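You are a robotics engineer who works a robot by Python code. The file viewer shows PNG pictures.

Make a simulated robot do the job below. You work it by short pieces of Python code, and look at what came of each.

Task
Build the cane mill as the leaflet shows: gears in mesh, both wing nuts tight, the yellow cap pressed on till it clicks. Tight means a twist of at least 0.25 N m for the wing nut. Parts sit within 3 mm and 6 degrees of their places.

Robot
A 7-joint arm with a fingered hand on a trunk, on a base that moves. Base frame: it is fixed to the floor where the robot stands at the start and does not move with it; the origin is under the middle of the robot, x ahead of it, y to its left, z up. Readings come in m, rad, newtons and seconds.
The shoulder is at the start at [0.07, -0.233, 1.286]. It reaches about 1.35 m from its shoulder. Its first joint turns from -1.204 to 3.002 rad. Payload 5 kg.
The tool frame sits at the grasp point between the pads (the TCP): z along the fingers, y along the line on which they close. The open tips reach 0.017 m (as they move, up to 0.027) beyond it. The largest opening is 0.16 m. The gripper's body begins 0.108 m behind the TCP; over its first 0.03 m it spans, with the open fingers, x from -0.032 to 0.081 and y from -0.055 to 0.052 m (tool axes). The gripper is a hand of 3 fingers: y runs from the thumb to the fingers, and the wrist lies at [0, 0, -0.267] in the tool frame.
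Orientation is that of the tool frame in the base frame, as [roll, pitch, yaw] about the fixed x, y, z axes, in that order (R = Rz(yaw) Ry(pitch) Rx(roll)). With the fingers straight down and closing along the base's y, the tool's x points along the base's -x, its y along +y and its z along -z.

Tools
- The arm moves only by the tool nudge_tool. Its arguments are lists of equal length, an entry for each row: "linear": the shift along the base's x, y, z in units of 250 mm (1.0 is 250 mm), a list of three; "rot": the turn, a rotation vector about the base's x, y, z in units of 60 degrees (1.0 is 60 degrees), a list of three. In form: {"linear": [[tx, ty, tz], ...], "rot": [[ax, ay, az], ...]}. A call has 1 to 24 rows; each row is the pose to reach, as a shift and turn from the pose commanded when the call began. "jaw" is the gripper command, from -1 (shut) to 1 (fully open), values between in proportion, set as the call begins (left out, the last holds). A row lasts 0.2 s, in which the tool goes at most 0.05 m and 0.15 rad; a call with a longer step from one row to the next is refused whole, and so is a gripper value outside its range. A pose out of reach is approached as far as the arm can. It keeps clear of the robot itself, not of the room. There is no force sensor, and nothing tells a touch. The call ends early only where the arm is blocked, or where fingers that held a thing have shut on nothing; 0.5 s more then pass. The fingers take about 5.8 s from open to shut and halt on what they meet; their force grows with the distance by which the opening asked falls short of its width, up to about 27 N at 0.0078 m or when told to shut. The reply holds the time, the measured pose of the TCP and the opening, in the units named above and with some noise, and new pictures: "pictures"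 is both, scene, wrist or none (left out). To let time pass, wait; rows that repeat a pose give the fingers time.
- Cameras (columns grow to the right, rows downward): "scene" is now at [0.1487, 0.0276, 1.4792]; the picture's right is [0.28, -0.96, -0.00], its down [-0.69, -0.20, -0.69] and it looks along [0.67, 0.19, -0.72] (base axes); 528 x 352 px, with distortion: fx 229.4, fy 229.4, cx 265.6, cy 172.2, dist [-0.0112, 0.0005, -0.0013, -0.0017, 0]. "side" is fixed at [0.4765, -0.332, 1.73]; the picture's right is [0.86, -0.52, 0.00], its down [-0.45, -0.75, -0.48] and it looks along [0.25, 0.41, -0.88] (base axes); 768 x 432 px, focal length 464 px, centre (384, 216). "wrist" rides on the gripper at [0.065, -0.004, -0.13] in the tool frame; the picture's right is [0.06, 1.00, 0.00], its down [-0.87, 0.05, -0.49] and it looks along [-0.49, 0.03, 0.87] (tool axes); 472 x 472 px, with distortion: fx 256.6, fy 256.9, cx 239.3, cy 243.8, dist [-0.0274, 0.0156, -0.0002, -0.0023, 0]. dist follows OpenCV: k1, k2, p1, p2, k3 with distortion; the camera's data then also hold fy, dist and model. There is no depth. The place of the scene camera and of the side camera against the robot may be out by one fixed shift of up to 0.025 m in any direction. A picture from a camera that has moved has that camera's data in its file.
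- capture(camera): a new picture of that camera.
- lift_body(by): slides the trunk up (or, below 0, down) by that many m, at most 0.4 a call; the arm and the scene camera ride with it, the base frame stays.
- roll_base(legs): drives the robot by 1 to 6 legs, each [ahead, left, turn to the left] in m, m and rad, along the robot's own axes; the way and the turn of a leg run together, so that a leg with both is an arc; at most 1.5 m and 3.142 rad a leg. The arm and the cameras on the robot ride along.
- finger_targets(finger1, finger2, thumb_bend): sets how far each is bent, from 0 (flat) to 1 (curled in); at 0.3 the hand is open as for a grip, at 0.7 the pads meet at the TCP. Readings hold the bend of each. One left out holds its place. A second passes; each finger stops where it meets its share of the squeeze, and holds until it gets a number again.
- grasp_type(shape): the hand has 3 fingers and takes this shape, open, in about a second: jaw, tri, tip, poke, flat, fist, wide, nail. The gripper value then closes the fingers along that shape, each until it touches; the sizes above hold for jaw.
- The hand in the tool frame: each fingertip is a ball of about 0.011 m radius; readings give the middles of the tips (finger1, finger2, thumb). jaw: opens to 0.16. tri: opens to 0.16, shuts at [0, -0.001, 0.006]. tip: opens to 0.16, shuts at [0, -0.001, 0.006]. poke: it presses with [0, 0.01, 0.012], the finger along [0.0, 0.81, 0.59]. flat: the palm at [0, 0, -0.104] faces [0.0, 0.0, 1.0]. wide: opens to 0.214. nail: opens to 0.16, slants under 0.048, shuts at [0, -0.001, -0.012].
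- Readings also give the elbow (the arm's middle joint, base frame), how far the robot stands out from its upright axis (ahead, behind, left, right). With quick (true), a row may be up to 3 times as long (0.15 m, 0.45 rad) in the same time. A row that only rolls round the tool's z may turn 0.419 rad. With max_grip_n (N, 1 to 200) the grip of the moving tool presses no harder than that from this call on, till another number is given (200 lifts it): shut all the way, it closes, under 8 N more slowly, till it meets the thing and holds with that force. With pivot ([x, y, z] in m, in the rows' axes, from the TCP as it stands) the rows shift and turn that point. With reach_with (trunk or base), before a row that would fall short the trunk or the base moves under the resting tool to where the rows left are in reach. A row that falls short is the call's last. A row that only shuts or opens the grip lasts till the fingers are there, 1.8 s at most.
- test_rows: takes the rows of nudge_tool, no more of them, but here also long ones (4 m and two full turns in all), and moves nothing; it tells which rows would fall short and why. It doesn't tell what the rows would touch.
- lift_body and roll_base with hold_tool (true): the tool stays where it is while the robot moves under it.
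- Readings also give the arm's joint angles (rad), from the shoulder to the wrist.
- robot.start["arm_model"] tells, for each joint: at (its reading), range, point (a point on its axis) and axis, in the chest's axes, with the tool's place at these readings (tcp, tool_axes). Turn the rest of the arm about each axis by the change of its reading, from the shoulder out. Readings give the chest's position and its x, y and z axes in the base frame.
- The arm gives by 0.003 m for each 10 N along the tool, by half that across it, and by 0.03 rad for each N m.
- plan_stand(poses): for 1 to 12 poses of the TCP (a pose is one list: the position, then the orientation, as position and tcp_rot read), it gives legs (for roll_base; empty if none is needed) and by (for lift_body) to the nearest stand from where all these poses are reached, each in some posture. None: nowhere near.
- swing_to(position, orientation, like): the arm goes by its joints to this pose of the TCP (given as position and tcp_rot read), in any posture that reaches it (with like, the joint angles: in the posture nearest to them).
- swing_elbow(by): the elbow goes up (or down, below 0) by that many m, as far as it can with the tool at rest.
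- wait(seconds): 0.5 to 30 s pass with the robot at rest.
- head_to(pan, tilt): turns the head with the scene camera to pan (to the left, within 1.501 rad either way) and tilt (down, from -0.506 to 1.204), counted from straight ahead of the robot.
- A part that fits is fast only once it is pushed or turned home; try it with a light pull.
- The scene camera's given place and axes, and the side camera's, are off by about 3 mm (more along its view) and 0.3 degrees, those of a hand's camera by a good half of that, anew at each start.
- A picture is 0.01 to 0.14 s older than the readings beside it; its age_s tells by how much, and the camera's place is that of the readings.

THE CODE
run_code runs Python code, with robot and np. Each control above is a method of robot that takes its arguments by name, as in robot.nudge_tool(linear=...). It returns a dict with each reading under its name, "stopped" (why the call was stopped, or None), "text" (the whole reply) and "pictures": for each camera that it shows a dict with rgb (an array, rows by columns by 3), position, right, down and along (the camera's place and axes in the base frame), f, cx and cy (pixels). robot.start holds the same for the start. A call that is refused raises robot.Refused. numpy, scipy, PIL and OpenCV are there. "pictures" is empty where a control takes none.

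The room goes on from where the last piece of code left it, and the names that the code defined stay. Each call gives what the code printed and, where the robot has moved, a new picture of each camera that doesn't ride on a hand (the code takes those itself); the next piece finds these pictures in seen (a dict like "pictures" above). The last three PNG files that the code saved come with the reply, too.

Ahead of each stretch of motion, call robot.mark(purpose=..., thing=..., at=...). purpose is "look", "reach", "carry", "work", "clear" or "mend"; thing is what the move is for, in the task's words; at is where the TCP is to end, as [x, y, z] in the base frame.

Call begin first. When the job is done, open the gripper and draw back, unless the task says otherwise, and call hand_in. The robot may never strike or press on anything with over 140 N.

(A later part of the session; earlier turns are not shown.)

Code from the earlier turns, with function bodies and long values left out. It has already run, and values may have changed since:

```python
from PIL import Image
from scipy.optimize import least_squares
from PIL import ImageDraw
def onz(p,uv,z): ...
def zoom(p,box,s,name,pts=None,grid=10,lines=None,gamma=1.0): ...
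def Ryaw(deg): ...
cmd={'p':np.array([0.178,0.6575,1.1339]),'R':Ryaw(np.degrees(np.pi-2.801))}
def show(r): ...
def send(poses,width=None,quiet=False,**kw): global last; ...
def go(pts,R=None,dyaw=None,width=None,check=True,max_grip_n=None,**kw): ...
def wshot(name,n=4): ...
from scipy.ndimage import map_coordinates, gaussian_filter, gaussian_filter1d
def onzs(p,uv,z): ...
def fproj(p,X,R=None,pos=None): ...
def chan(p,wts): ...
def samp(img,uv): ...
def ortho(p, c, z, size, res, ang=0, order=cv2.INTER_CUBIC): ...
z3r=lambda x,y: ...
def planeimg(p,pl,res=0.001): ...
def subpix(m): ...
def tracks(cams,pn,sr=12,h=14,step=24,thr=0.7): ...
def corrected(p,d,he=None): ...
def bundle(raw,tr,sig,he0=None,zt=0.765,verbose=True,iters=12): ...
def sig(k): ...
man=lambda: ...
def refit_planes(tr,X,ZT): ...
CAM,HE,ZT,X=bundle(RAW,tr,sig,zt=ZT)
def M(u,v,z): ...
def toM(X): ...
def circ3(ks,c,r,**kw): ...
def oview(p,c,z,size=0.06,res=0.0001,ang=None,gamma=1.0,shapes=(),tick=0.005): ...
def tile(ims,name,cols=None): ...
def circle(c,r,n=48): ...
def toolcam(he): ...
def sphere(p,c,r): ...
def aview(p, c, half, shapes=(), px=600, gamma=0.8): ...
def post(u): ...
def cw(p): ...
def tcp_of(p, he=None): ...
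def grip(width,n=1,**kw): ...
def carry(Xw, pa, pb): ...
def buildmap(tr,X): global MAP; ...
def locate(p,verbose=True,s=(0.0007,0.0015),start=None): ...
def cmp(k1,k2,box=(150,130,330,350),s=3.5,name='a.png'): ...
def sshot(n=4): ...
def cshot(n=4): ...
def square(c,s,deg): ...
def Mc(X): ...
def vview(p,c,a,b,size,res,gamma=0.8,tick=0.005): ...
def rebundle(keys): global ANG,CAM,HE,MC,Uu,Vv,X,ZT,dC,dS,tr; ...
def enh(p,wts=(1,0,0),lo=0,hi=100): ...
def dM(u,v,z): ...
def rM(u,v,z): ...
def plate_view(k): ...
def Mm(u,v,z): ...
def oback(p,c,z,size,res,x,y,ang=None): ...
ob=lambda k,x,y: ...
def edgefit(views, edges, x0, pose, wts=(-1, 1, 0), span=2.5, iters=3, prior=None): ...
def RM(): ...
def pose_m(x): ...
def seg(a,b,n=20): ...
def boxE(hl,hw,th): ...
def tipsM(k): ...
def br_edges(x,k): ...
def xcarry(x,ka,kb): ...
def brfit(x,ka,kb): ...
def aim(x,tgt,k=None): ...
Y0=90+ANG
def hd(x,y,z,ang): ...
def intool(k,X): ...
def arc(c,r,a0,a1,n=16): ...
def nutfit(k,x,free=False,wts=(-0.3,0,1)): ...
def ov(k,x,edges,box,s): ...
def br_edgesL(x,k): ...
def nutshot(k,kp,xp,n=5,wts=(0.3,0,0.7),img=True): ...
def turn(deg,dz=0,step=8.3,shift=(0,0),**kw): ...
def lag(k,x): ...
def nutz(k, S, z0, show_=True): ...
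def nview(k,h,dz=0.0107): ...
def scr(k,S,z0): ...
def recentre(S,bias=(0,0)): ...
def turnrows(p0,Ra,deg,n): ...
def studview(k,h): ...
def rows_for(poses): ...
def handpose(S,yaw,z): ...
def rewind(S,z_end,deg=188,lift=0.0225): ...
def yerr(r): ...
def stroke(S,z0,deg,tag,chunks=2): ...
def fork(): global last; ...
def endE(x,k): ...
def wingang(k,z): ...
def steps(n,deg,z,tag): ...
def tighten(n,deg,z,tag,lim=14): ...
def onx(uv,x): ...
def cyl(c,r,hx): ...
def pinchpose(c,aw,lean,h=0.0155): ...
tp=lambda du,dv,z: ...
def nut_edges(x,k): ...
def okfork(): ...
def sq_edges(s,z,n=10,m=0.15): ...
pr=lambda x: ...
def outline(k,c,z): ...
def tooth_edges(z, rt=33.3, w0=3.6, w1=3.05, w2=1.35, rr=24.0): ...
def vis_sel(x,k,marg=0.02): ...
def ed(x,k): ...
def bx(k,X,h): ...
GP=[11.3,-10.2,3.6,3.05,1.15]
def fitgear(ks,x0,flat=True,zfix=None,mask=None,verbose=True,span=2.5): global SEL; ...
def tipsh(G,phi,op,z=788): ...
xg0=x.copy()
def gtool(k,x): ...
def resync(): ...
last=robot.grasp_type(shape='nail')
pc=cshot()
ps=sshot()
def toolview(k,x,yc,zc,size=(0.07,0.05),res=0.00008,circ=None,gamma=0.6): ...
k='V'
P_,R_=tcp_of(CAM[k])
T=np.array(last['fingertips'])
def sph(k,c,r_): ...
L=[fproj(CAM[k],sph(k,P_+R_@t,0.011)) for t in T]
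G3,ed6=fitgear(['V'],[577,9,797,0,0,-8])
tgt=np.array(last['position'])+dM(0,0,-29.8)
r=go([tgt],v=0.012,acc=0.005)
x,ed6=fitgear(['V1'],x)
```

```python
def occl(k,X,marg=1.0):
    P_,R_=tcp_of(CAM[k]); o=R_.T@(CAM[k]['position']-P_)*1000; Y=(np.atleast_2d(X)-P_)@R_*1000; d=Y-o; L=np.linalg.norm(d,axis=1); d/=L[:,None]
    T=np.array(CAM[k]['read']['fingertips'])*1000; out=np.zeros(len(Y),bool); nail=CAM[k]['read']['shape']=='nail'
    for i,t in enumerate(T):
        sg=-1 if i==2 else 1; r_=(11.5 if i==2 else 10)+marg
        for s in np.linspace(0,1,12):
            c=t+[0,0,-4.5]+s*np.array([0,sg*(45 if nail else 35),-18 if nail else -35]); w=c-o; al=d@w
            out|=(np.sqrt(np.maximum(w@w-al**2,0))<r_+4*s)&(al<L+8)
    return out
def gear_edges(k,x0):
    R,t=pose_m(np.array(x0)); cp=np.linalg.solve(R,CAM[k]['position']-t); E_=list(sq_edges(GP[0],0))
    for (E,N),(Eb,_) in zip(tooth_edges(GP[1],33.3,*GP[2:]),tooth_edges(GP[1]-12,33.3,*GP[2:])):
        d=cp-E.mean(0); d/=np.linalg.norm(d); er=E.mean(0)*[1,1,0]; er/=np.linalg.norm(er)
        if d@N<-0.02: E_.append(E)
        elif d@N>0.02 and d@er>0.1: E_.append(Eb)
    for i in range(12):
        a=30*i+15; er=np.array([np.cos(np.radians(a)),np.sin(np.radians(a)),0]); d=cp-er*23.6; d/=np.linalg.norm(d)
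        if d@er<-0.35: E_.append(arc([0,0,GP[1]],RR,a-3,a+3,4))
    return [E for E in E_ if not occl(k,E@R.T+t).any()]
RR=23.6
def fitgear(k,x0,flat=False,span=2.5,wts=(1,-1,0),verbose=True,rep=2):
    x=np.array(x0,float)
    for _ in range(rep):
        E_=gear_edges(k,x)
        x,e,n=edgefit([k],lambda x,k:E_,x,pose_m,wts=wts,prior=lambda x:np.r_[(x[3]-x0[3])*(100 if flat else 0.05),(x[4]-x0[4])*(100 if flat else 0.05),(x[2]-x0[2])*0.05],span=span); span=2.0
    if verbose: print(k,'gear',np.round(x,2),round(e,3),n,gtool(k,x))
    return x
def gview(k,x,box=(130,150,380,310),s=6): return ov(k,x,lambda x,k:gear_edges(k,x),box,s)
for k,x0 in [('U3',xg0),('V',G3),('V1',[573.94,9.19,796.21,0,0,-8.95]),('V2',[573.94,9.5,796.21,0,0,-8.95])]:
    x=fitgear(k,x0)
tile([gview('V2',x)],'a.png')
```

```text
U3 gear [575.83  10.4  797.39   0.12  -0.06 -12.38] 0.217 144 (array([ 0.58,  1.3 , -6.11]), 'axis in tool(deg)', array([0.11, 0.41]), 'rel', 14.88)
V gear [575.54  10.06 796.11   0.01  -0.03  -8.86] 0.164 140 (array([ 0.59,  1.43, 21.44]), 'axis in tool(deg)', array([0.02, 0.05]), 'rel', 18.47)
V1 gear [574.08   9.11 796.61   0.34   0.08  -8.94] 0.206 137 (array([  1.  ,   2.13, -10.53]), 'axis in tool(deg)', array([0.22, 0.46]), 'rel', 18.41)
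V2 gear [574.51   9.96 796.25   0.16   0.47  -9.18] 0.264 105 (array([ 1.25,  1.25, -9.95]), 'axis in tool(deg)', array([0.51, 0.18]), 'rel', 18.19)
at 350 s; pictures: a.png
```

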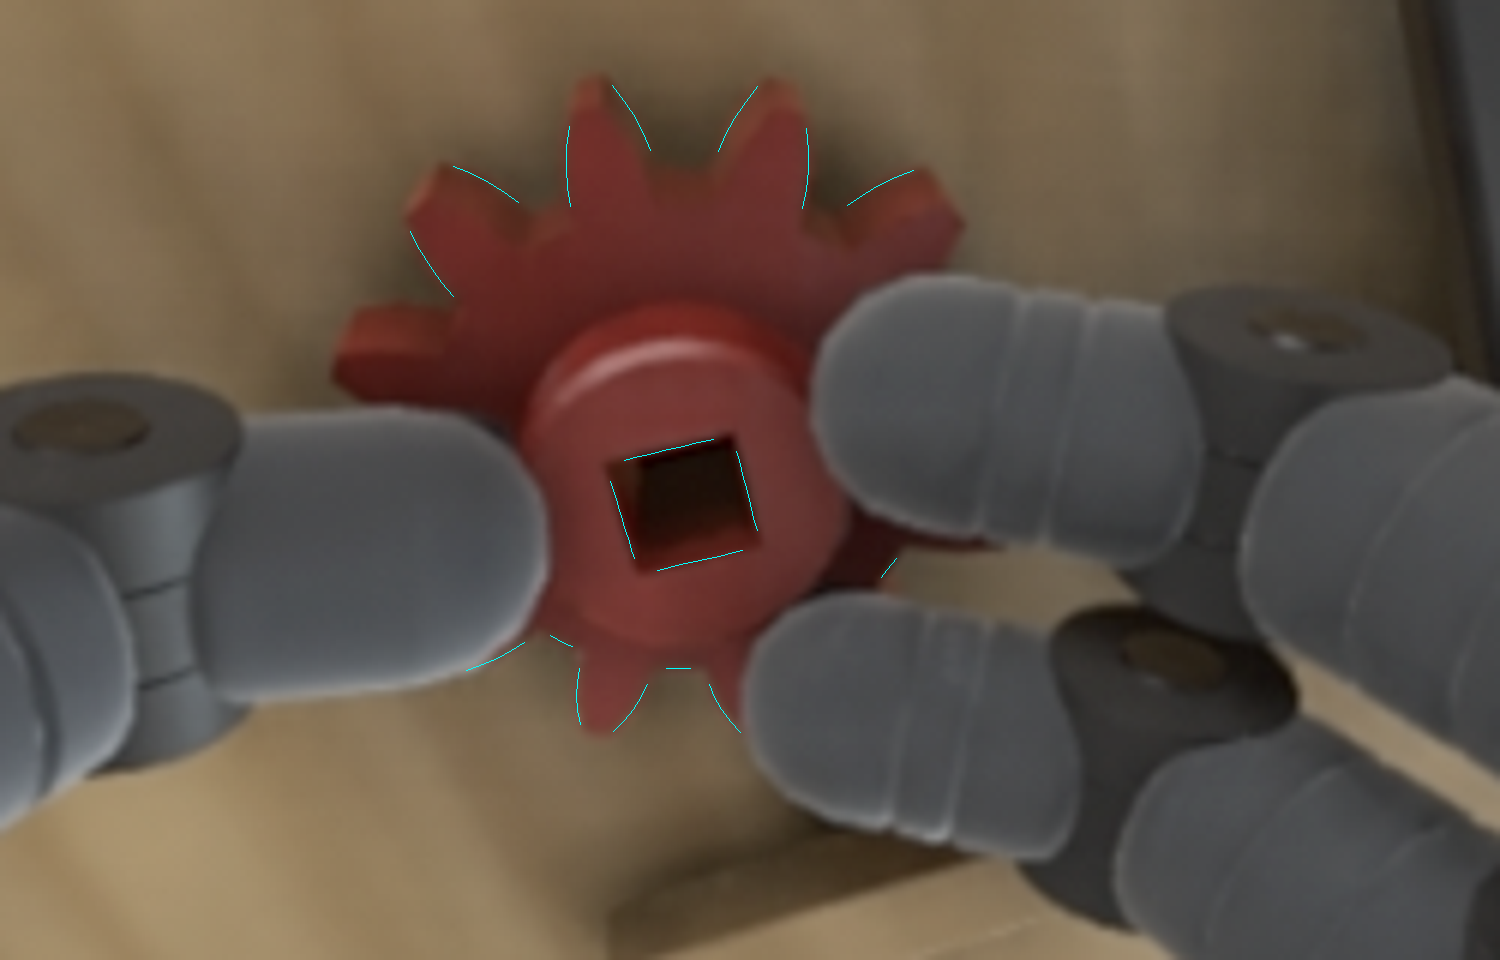

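```python
xg=x.copy()
robot.mark(purpose="carry",thing="gear",at=[float(v) for v in Mm(58,0,952)])
r=send([(cmd['p']+dM(0,0,z),cmd['R'].copy()) for z in (3,9,17,25,30)])
if r['stopped']: resync()
CAM['V3']=cw(wshot('V3'))
x=xcarry(xg,'V2','V3')
x=fitgear('V3',x,span=4); print(last['fingertips'])
tile([gview('V3',x)],'a.png')
```

```text
t 351.7 stop stopped in row 5: the held thing left the tool; the commanded pose is now the measured one p [ 0.8335 -0.1091  0.816 ] err mm [ 0.4 -2.1 -0.6] yaw 83.6 rerr mrad [ 0.2  2.  -0. ] w 0.0058 q [ 1.84  1.19 -2.16  1.8  -1.22  0.02 -0.53]
t: 351.7
position: [0.8335, -0.1091, 0.816]
tcp_rot: [3.139, -0.001, -1.682]
grip_width: 0.0058
shape: nail
bend: [0.73, 0.74, 0.6]
fingertips: [[0.0159, 0.0125, -0.0104], [-0.0151, 0.0109, -0.0121], [-0.0001, -0.016, -0.0134]]
joint angles: [1.843, 1.189, -2.162, 1.805, -1.222, 0.016, -0.532]
elbow: [0.5545, -0.3983, 1.328]
joints allow a turn about the tool's z of: [3.491, -2.443]
trunk travel left (down, up): [-0.674, 0.266]
robot x, y, heading: [0.0214, 0.2061, 0.338]
stands out: [0.745, 0.28, 0.28, 0.843]
chest position: [0.0261, 0.1963, 1.2824]
chest axes: [[0.943, 0.3329, -0.0036], [-0.3328, 0.943, 0.0058], [0.0053, -0.0043, 1.0]]
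head pan, tilt: [-0.15, 0.901]
stopped in row 5: the held thing left the tool; the commanded pose is now the measured one
V3 gear [578.26  13.58 820.97   8.52  -4.39 -16.47] 0.381 44 (array([ 0.97, -2.41, -5.15]), 'axis in tool(deg)', array([-2.59,  9.14]), 'rel', 10.8)
[[0.0159, 0.0125, -0.0104], [-0.0151, 0.0109, -0.0121], [-0.0001, -0.016, -0.0134]]
at 352 s; pictures: scene, side, a.png
```

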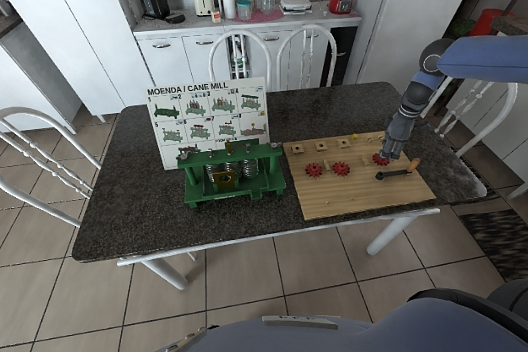

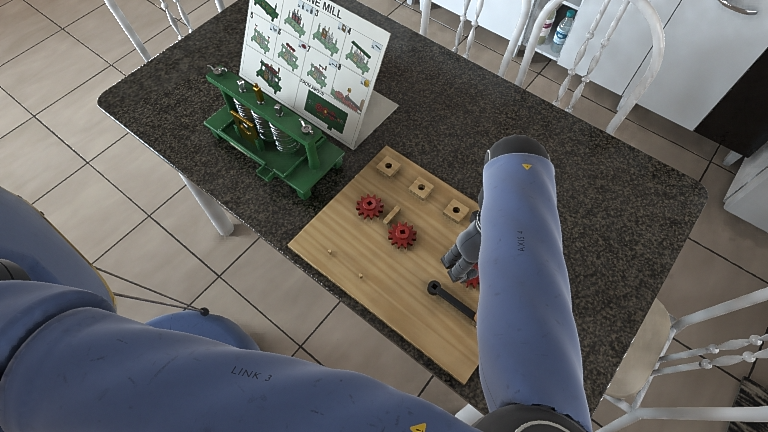

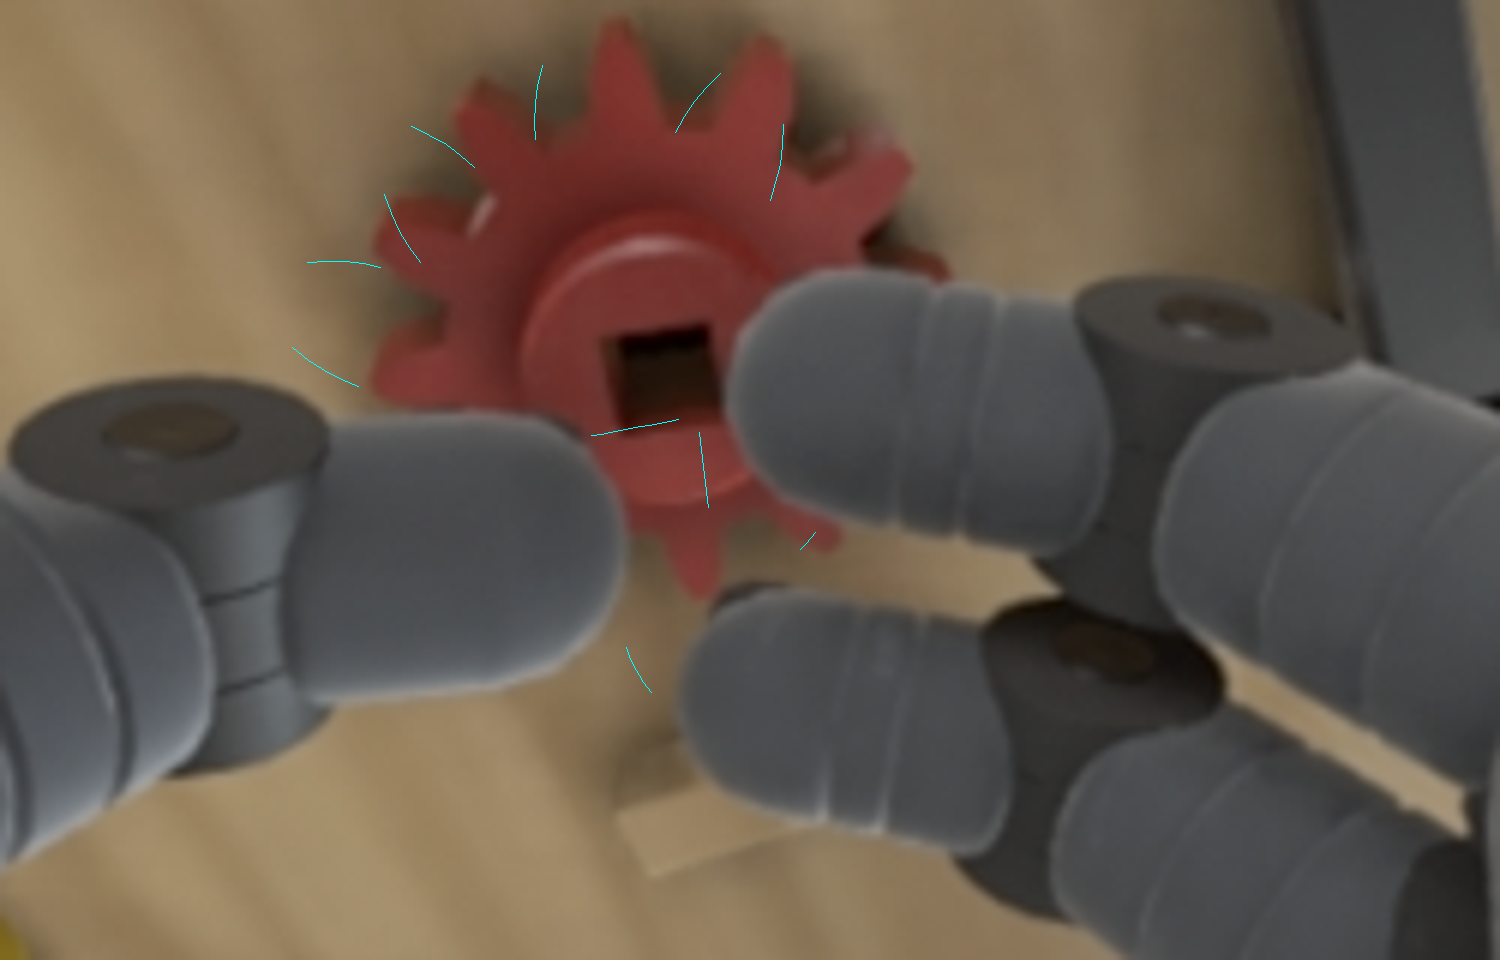

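```python
def fitball(k,i,c0,r0,xfix,a0,a1,wts=(1,0,-1)):
    P_,R_=tcp_of(CAM[k]); img=chan(CAM[k],wts); x=np.r_[c0[1],c0[2],r0]
    def sil(x):
        c=P_+R_@np.array([xfix,x[0],x[1]])/1000; d=c-CAM[k]['position']; D=np.linalg.norm(d); d/=D
        a=R_[:,1]*(1 if i==2 else -1); a=a-(a@d)*d; a/=np.linalg.norm(a); b=np.cross(d,a); b*=np.sign(b@R_[:,0]); t=np.radians(np.linspace(a0,a1,40)); r_=x[2]/1000; r_=r_/np.sqrt(1-(r_/D)**2)
        return fproj(CAM[k],c+r_*(np.cos(t)[:,None]*a+np.sin(t)[:,None]*b))
    for span in (5,3,2):
        uv=sil(x); T=np.gradient(uv,axis=0); N=np.c_[T[:,1],-T[:,0]]; N/=np.linalg.norm(N,axis=1)[:,None]; s=np.linspace(-span,span,61)
        g=np.abs(np.gradient(gaussian_filter1d(samp(img,uv[:,None]+s[None,:,None]*N[:,None]),2,axis=1),axis=1)); E=uv+s[g.argmax(1),None]*N
        so=least_squares(lambda x:((sil(x)-E)*N).sum(1),x,loss='cauchy',f_scale=0.3); x=so.x
    return x,np.median(np.abs(so.fun)),sil(x)
ims=[]
for k in ['U3','U4','V','V1','V2','V3']:
    T=np.array(CAM[k]['read']['fingertips'])*1000; L=[]; nail=k[0]=='V'
    for i,xf in enumerate((15,-15,0)):
        x,e,S=fitball(k,i,T[i]+[0,0,-3.5],11.2 if i==2 else 9.7,xf,-70 if nail else -55,95 if nail else 105); L.append(S)
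        print(k,i,T[i],np.round(x,1),round(e,2))
    ims.append(zoom(CAM[k],(130,175,360,290),4,'t.jpg',grid=0,lines=L,gamma=0.6))
tile(ims,'a.png',2)
```

```text
U3 0 [15.1 44.5  6.3] [45.1  3.2 10. ] 0.28
U3 1 [-15.7  45.2   5.6] [45.5  2.5 10.1] 0.19
U3 2 [  0.  -48.1   5.3] [-46.3   0.3  11.6] 0.22
U4 0 [15.1 39.7  5.8] [40.1  2.3 10.2] 0.15
U4 1 [-14.9  33.8   6.2] [33.1  2.1  8.7] 0.35
U4 2 [ -0.3 -37.    4.5] [-36.4  -0.4  11.6] 0.25
V 0 [ 15.3  30.6 -12. ] [ 30.5 -15.7   9.9] 0.19
V 1 [-14.9  30.8 -11.8] [ 31.4 -15.4  10.3] 0.24
V 2 [  0.3 -32.8 -12.5] [-31.8 -17.   11.5] 0.28
V1 0 [ 15.3  30.6 -12. ] [ 30.3 -15.6   9.9] 0.26
V1 1 [-14.9  30.8 -11.8] [ 31.5 -15.8  10.5] 0.25
V1 2 [  0.3 -32.8 -12.5] [-31.5 -16.8  11.4] 0.33
V2 0 [ 15.2  21.2 -12.1] [ 20.7 -15.4  10.3] 0.21
V2 1 [-15.4  18.6 -12.1] [ 18.7 -15.   11. ] 0.28
V2 2 [  0.8 -22.8 -12.8] [-21.9 -17.1  11.7] 0.3
V3 0 [ 15.9  12.5 -10.4] [ 13.6 -14.9  10. ] 0.18
V3 1 [-15.1  10.9 -12.1] [ 12.1 -15.   10.5] 0.2
V3 2 [ -0.1 -16.  -13.4] [-15.1 -17.1  11.4] 0.2
at 352 s; pictures: a.png
```

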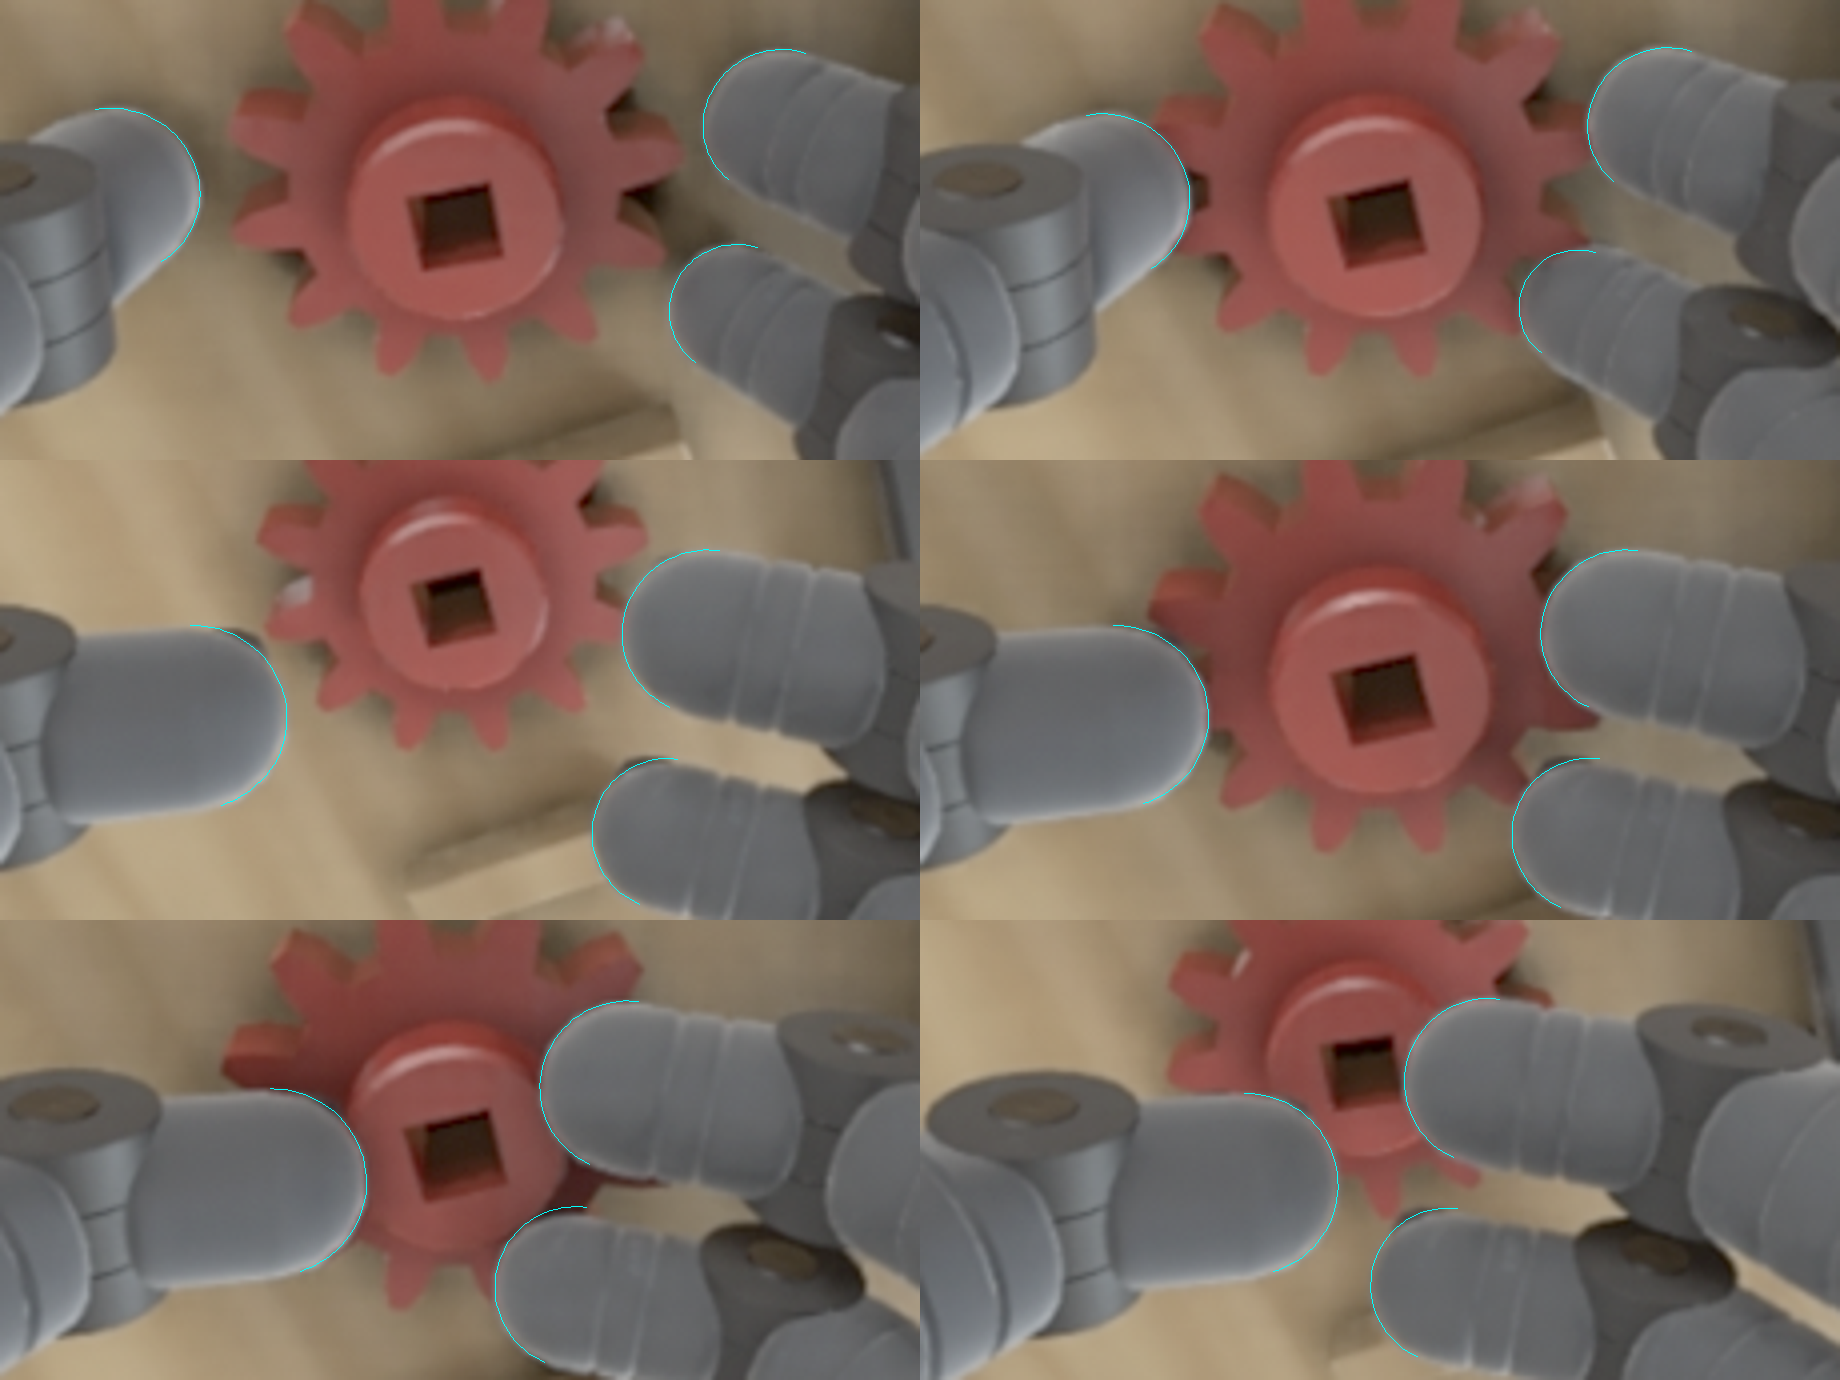

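```python
robot.mark(purpose="mend",thing="gear",at=[float(v) for v in Mm(575,10,783)])
r=go([cmd['p']+dM(0,0,-14)],width=0.033,v=0.004,acc=0.002)
CAM['V4']=cw(wshot('V4'))
X=onz(CAM['V3'],(130+662/6,150+378/6),0.7963); print(Mc(X))
x=fitgear('V4',np.r_[Mc(X),0,0,-16],flat=True,span=4); print(last['fingertips'])
tile([gview('V4',x)],'a.png')
```

```text
t 353.7 stop None p [ 0.8339 -0.1088  0.801 ] err mm [ 0.4  0.3 -1. ] yaw 83.6 rerr mrad [0. 0. 0.] w 0.0325 q [ 1.82  1.18 -2.16  1.79 -1.2   0.01 -0.54]
[577.   11.9 796.3]
V4 gear [577.33  10.63 796.41   0.    -0.   -14.89] 0.213 114 (array([-0.53, -0.01,  5.89]), 'axis in tool(deg)', array([0.09, 0.04]), 'rel', 12.51)
[[0.0148, 0.0269, -0.011], [-0.0148, 0.0276, -0.0127], [0.0, -0.0281, -0.0128]]
at 354 s; pictures: scene, side, a.png
```

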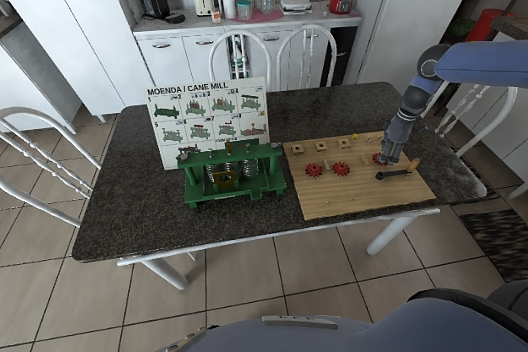

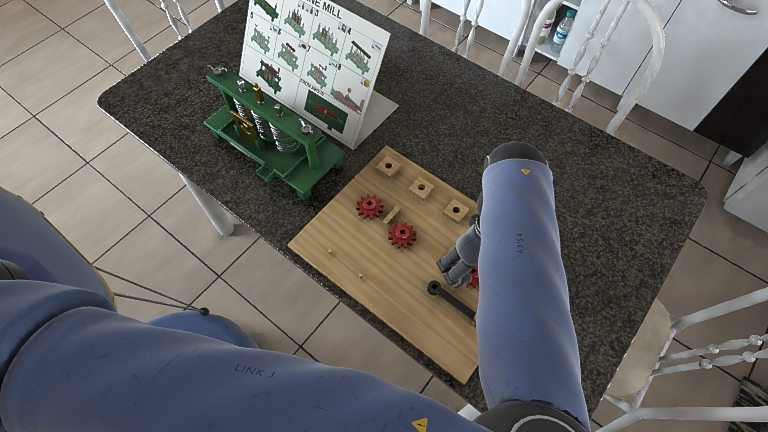

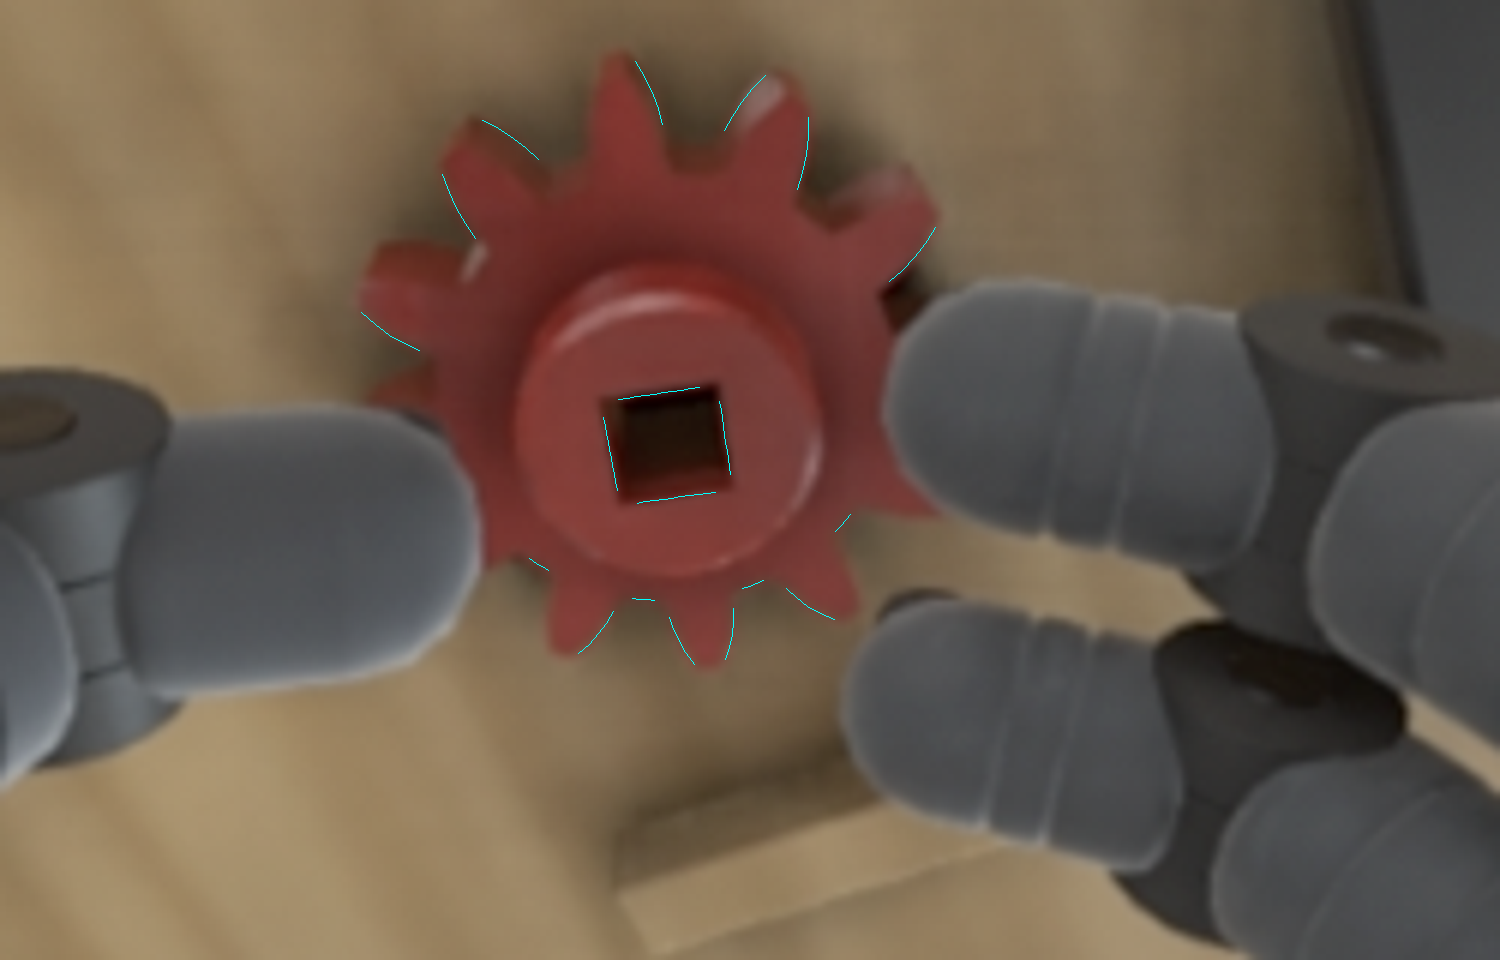

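```python
G3=x.copy()
p0=np.array(last['position'])+cmd['R']@np.array([-0.5,-2,0])/1000
r=send([(p0+dM(0,0,-z),cmd['R'].copy()) for z in (4,11,17,20,21.5)])
CAM['V5']=cw(wshot('V5'))
x=fitgear('V5',G3,flat=False,span=4); print(last['fingertips'])
def balls(k):
    T=np.array(CAM[k]['read']['fingertips'])*1000; nail=CAM[k]['read']['shape']=='nail'
    return np.round([fitball(k,i,T[i]+[0,0,-3.5],11.2 if i==2 else 9.7,xf,-70 if nail else -55,95 if nail else 105)[0] for i,xf in enumerate((15,-15,0))],1).tolist()
print(balls('V5'))
tile([gview('V5',x)],'a.png')
```

```text
t 354.9 stop None p [ 0.8362 -0.1075  0.7821] err mm [0.3 1.  2.6] yaw 83.6 rerr mrad [0. 0. 0.] w 0.0329 q [ 1.78  1.17 -2.16  1.77 -1.17 -0.   -0.55]
V5 gear [577.21  11.94 795.64   0.65  -0.03 -15.01] 0.216 103 (array([  0.24,   1.59, -13.38]), 'axis in tool(deg)', array([0.23, 0.66]), 'rel', 12.29)
[[0.0143, 0.0252, -0.0118], [-0.0148, 0.0276, -0.0127], [0.0, -0.0281, -0.0128]]
[[26.1, -15.3, 10.1], [26.9, -15.6, 10.5], [-27.4, -17.1, 11.7]]
at 355 s; pictures: scene, side, a.png
```

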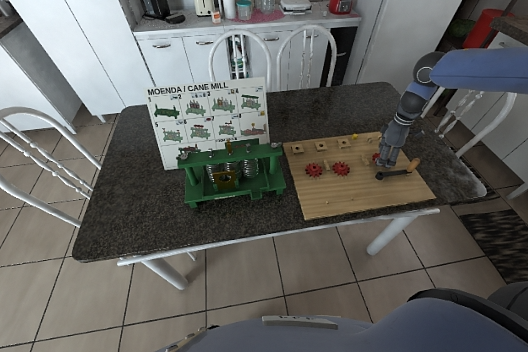

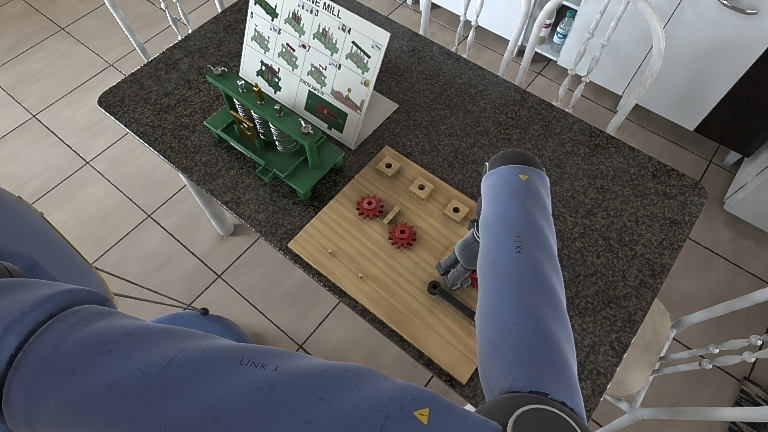

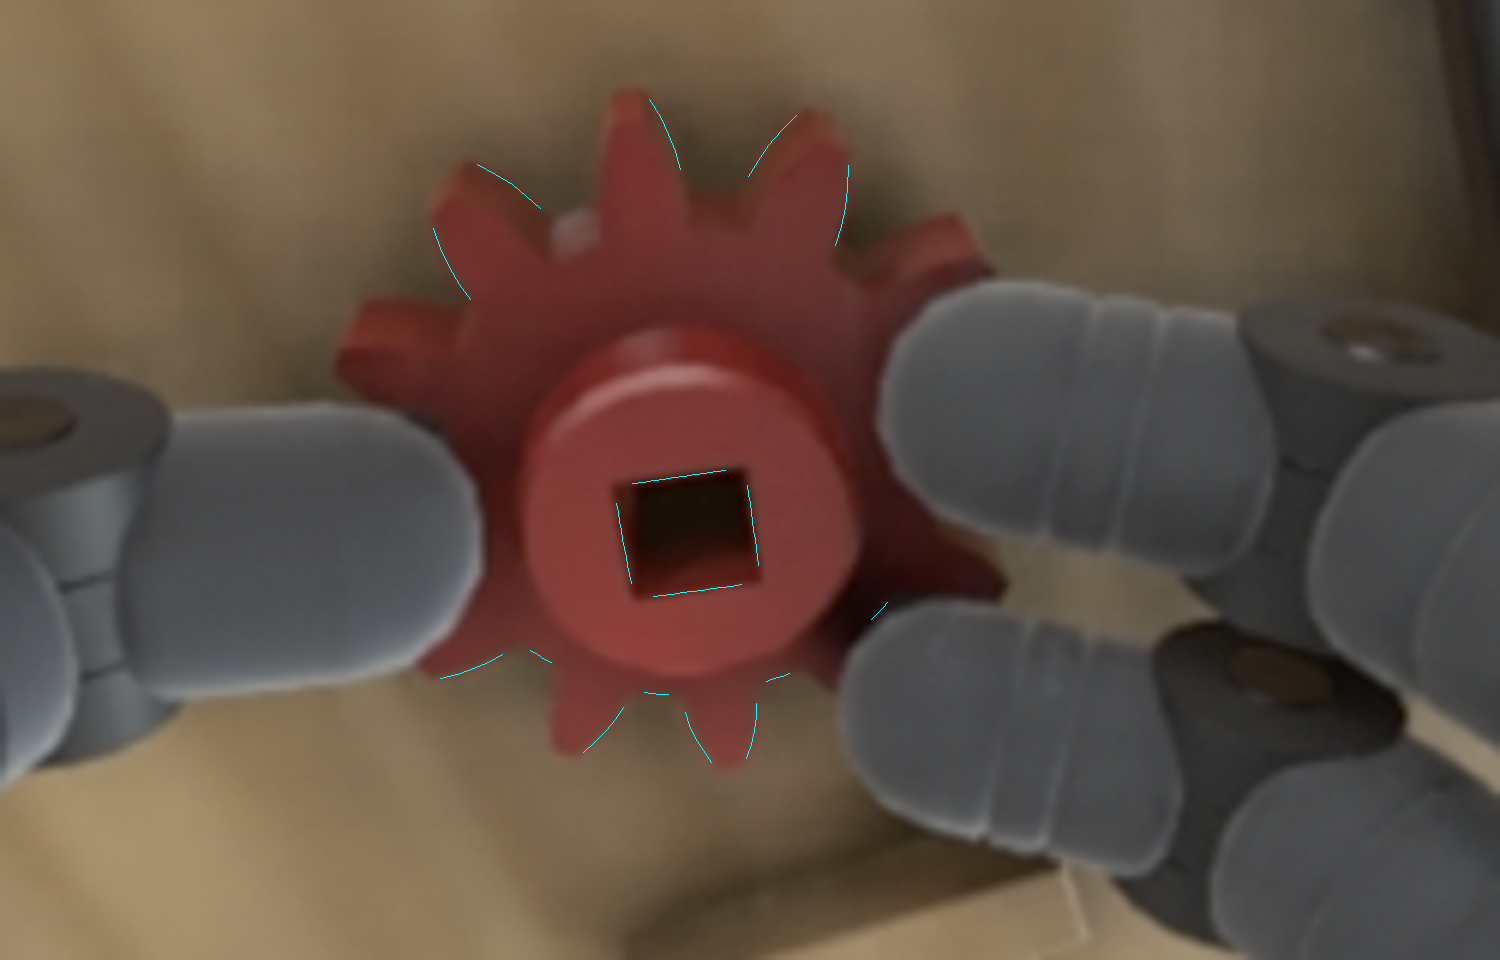

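```python
r=send([(cmd['p'].copy(),cmd['R'].copy())],jaw=-1,max_grip_n=14)
CAM['V6']=cw(wshot('V6')); x=fitgear('V6',x,span=3); print(last['fingertips'],balls('V6')); xg=x.copy()
ims=[gview('V6',x)]
if gtool('V6',x)[0][2]<-12.3:
    robot.mark(purpose="carry",thing="gear",at=[float(v) for v in Mm(58,0,948)])
    r=send([(cmd['p']+dM(0,0,z),cmd['R'].copy()) for z in (3,7,13,20,25)])
    if r['stopped']: resync()
    CAM['V7']=cw(wshot('V7'))
    x=fitgear('V7',xcarry(xg,'V6','V7'),span=4); print(last['fingertips'],balls('V7')); ims.append(gview('V7',x))
tile(ims,'a.png',1)
```

```text
t 356.6 stop None p [ 0.836  -0.1074  0.7819] err mm [0.1 1.1 2.4] yaw 83.7 rerr mrad [2.2 1.8 1. ] w 0.0201 q [ 1.78  1.17 -2.16  1.77 -1.17  0.   -0.55]
V6 gear [577.31  11.91 795.9    0.34   0.13 -15.  ] 0.162 90 (array([  0.45,   1.36, -13.86]), 'axis in tool(deg)', array([0.26, 0.42]), 'rel', 12.3)
[[0.0148, 0.0213, -0.012], [-0.016, 0.0179, -0.0121], [-0.0006, -0.0228, -0.0133]] [[20.6, -16.0, 10.4], [18.1, -16.1, 10.1], [-22.0, -17.9, 11.6]]
t 358.1 stop None p [ 0.836  -0.1078  0.8052] err mm [0.1 0.7 0.7] yaw 83.7 rerr mrad [-1.1 -0.9  2. ] w 0.0187 q [ 1.81  1.19 -2.14  1.79 -1.21  0.01 -0.54]
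V7 gear [578.2   10.77 817.82   2.83   0.1  -14.52] 0.19 88 (array([  0.63,   1.47, -12.56]), 'axis in tool(deg)', array([0.76, 2.71]), 'rel', 12.77)
[[0.0149, 0.0199, -0.0113], [-0.016, 0.0179, -0.0121], [-0.0006, -0.0228, -0.0133]] [[20.3, -15.0, 10.3], [18.0, -15.4, 10.4], [-21.6, -17.7, 11.5]]
at 358 s; pictures: scene, side, a.png
```

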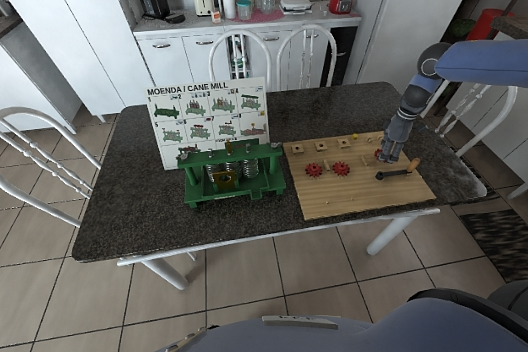

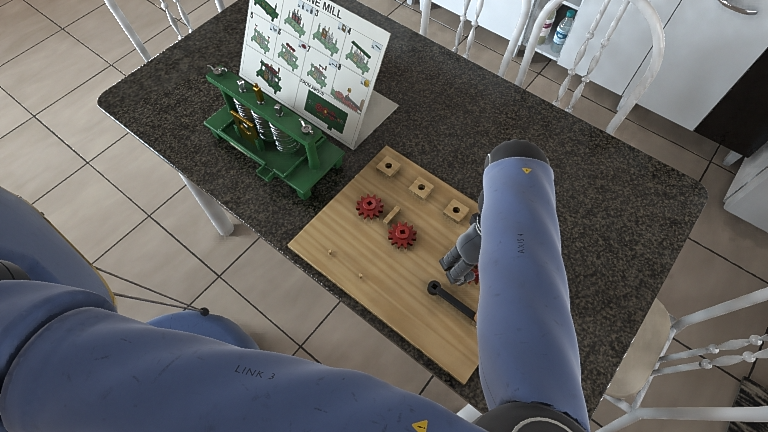

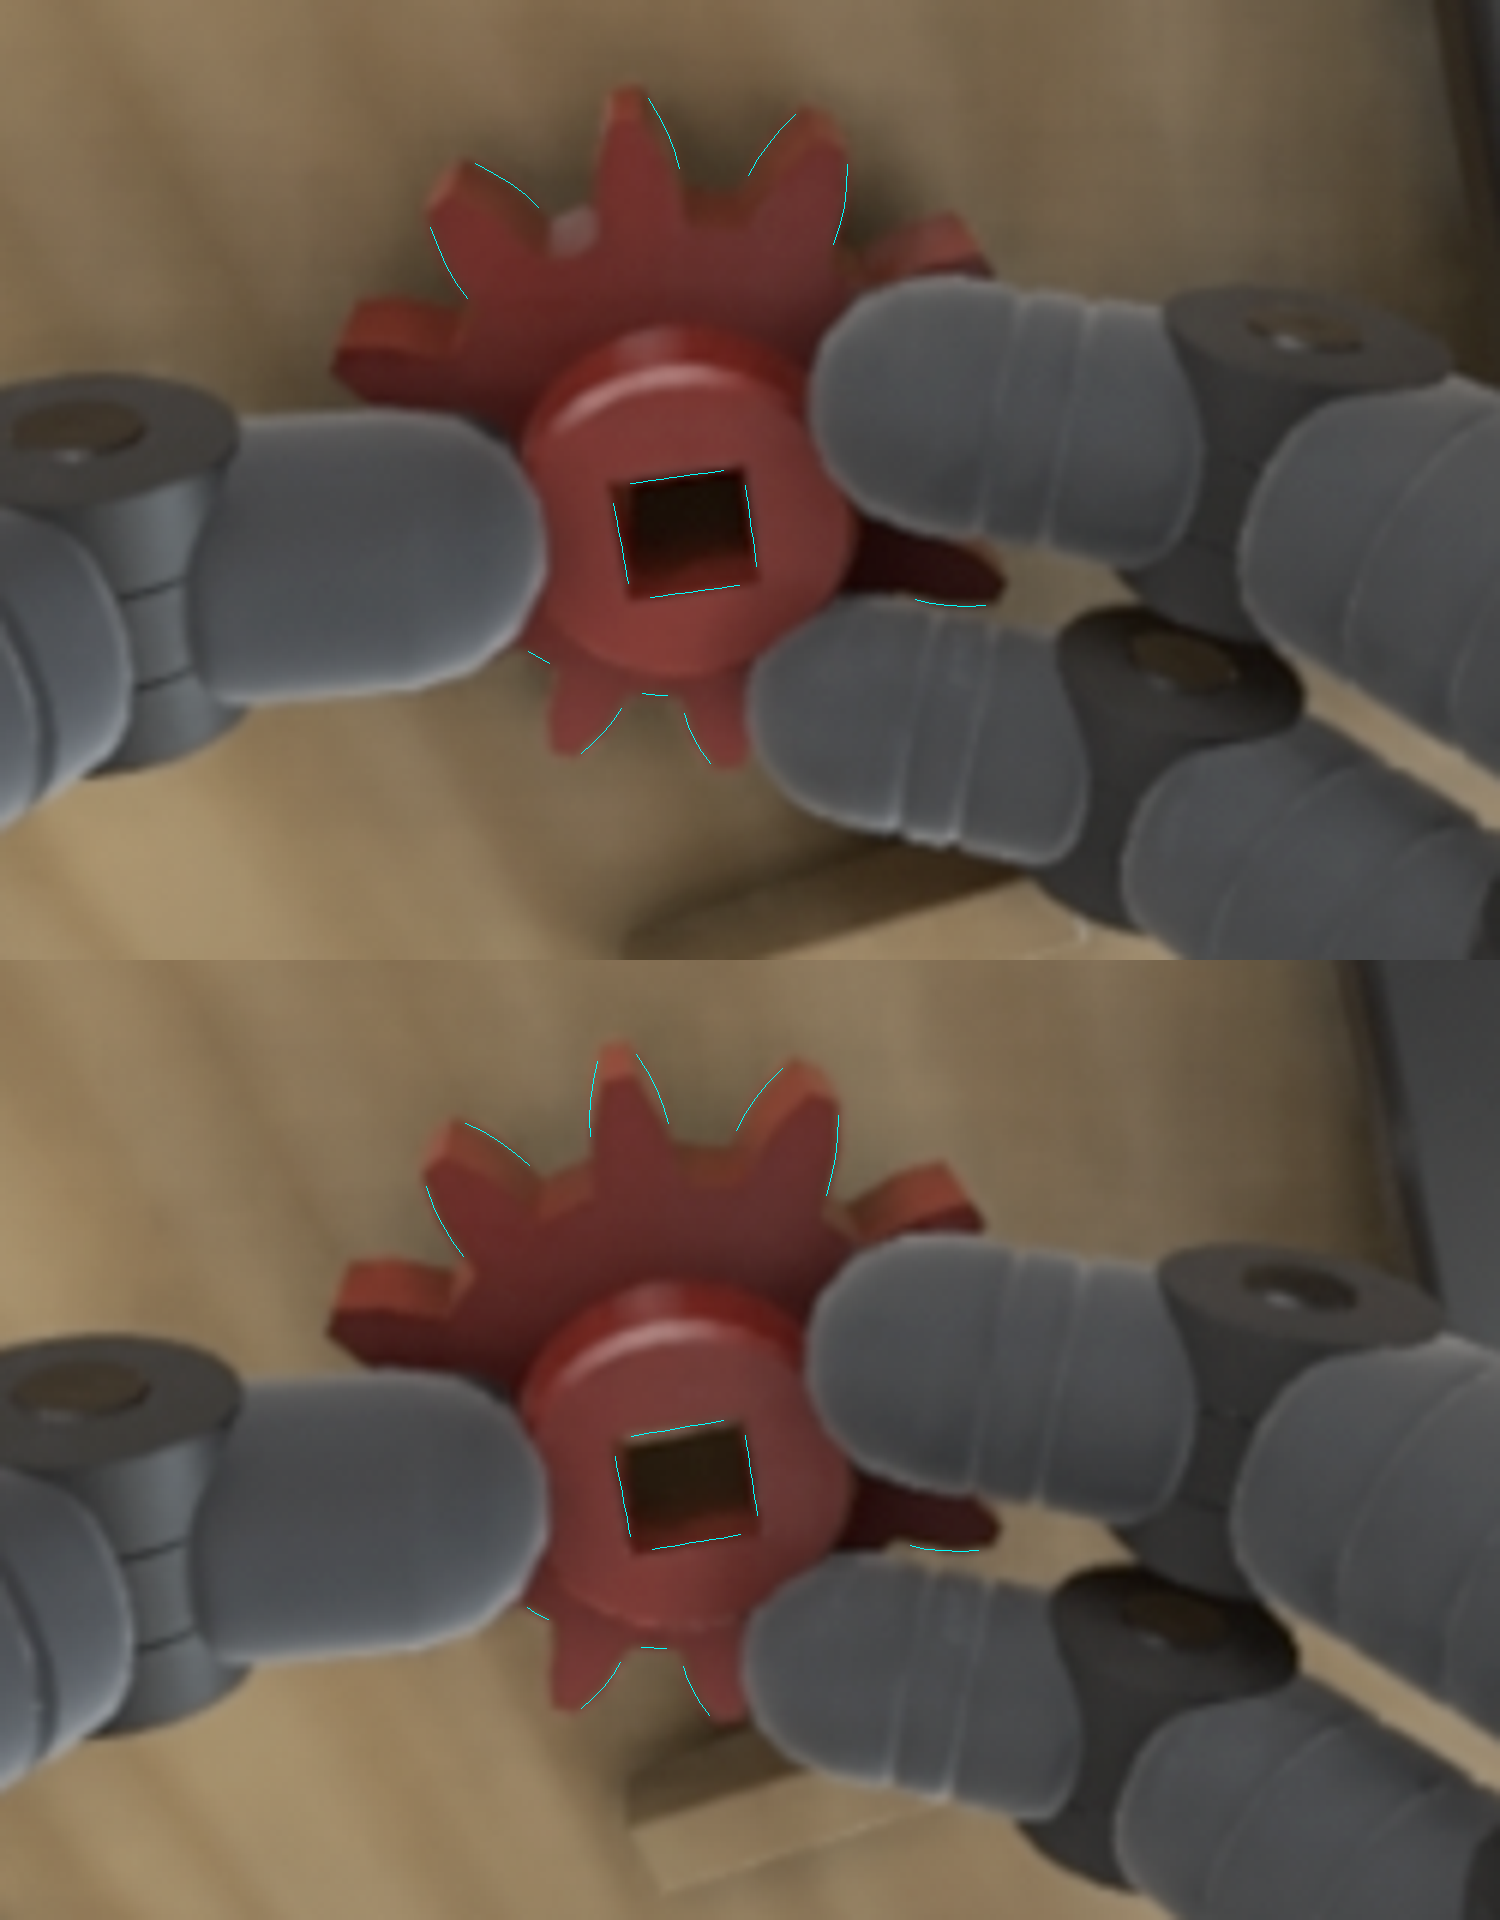

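```python
xg=x.copy()
r=go([Mm(560,8,826),Mm(471,0,838)],R=Ryaw(Y0-18),v=0.03,acc=0.008,blend=0.02)
CAM['V8']=cw(wshot('V8'))
x=fitgear('V8',xcarry(xg,'V7','V8'),span=3); print(last['fingertips'],balls('V8'))
tile([gview('V7',xg),gview('V8',x)],'a.png',1)
```

```text
t 360.3 stop None p [ 0.7846 -0.0132  0.8374] err mm [-0.2  1.1 -0.6] yaw 93.1 rerr mrad [-3.8 -4.8  1.3] w 0.0188 q [ 1.86  1.1  -2.14  1.97 -1.24 -0.01 -0.46]
V8 gear [468.61  -0.87 849.18   3.31  -0.06  -5.08] 0.291 94 (array([  0.07,   1.62, -11.69]), 'axis in tool(deg)', array([0.84, 2.99]), 'rel', 12.91)
[[0.0149, 0.0199, -0.0113], [-0.016, 0.0179, -0.0121], [-0.0006, -0.0228, -0.0133]] [[20.2, -14.8, 10.2], [17.8, -15.5, 10.1], [-21.6, -17.5, 11.5]]
at 360 s; pictures: scene, side, a.png
```

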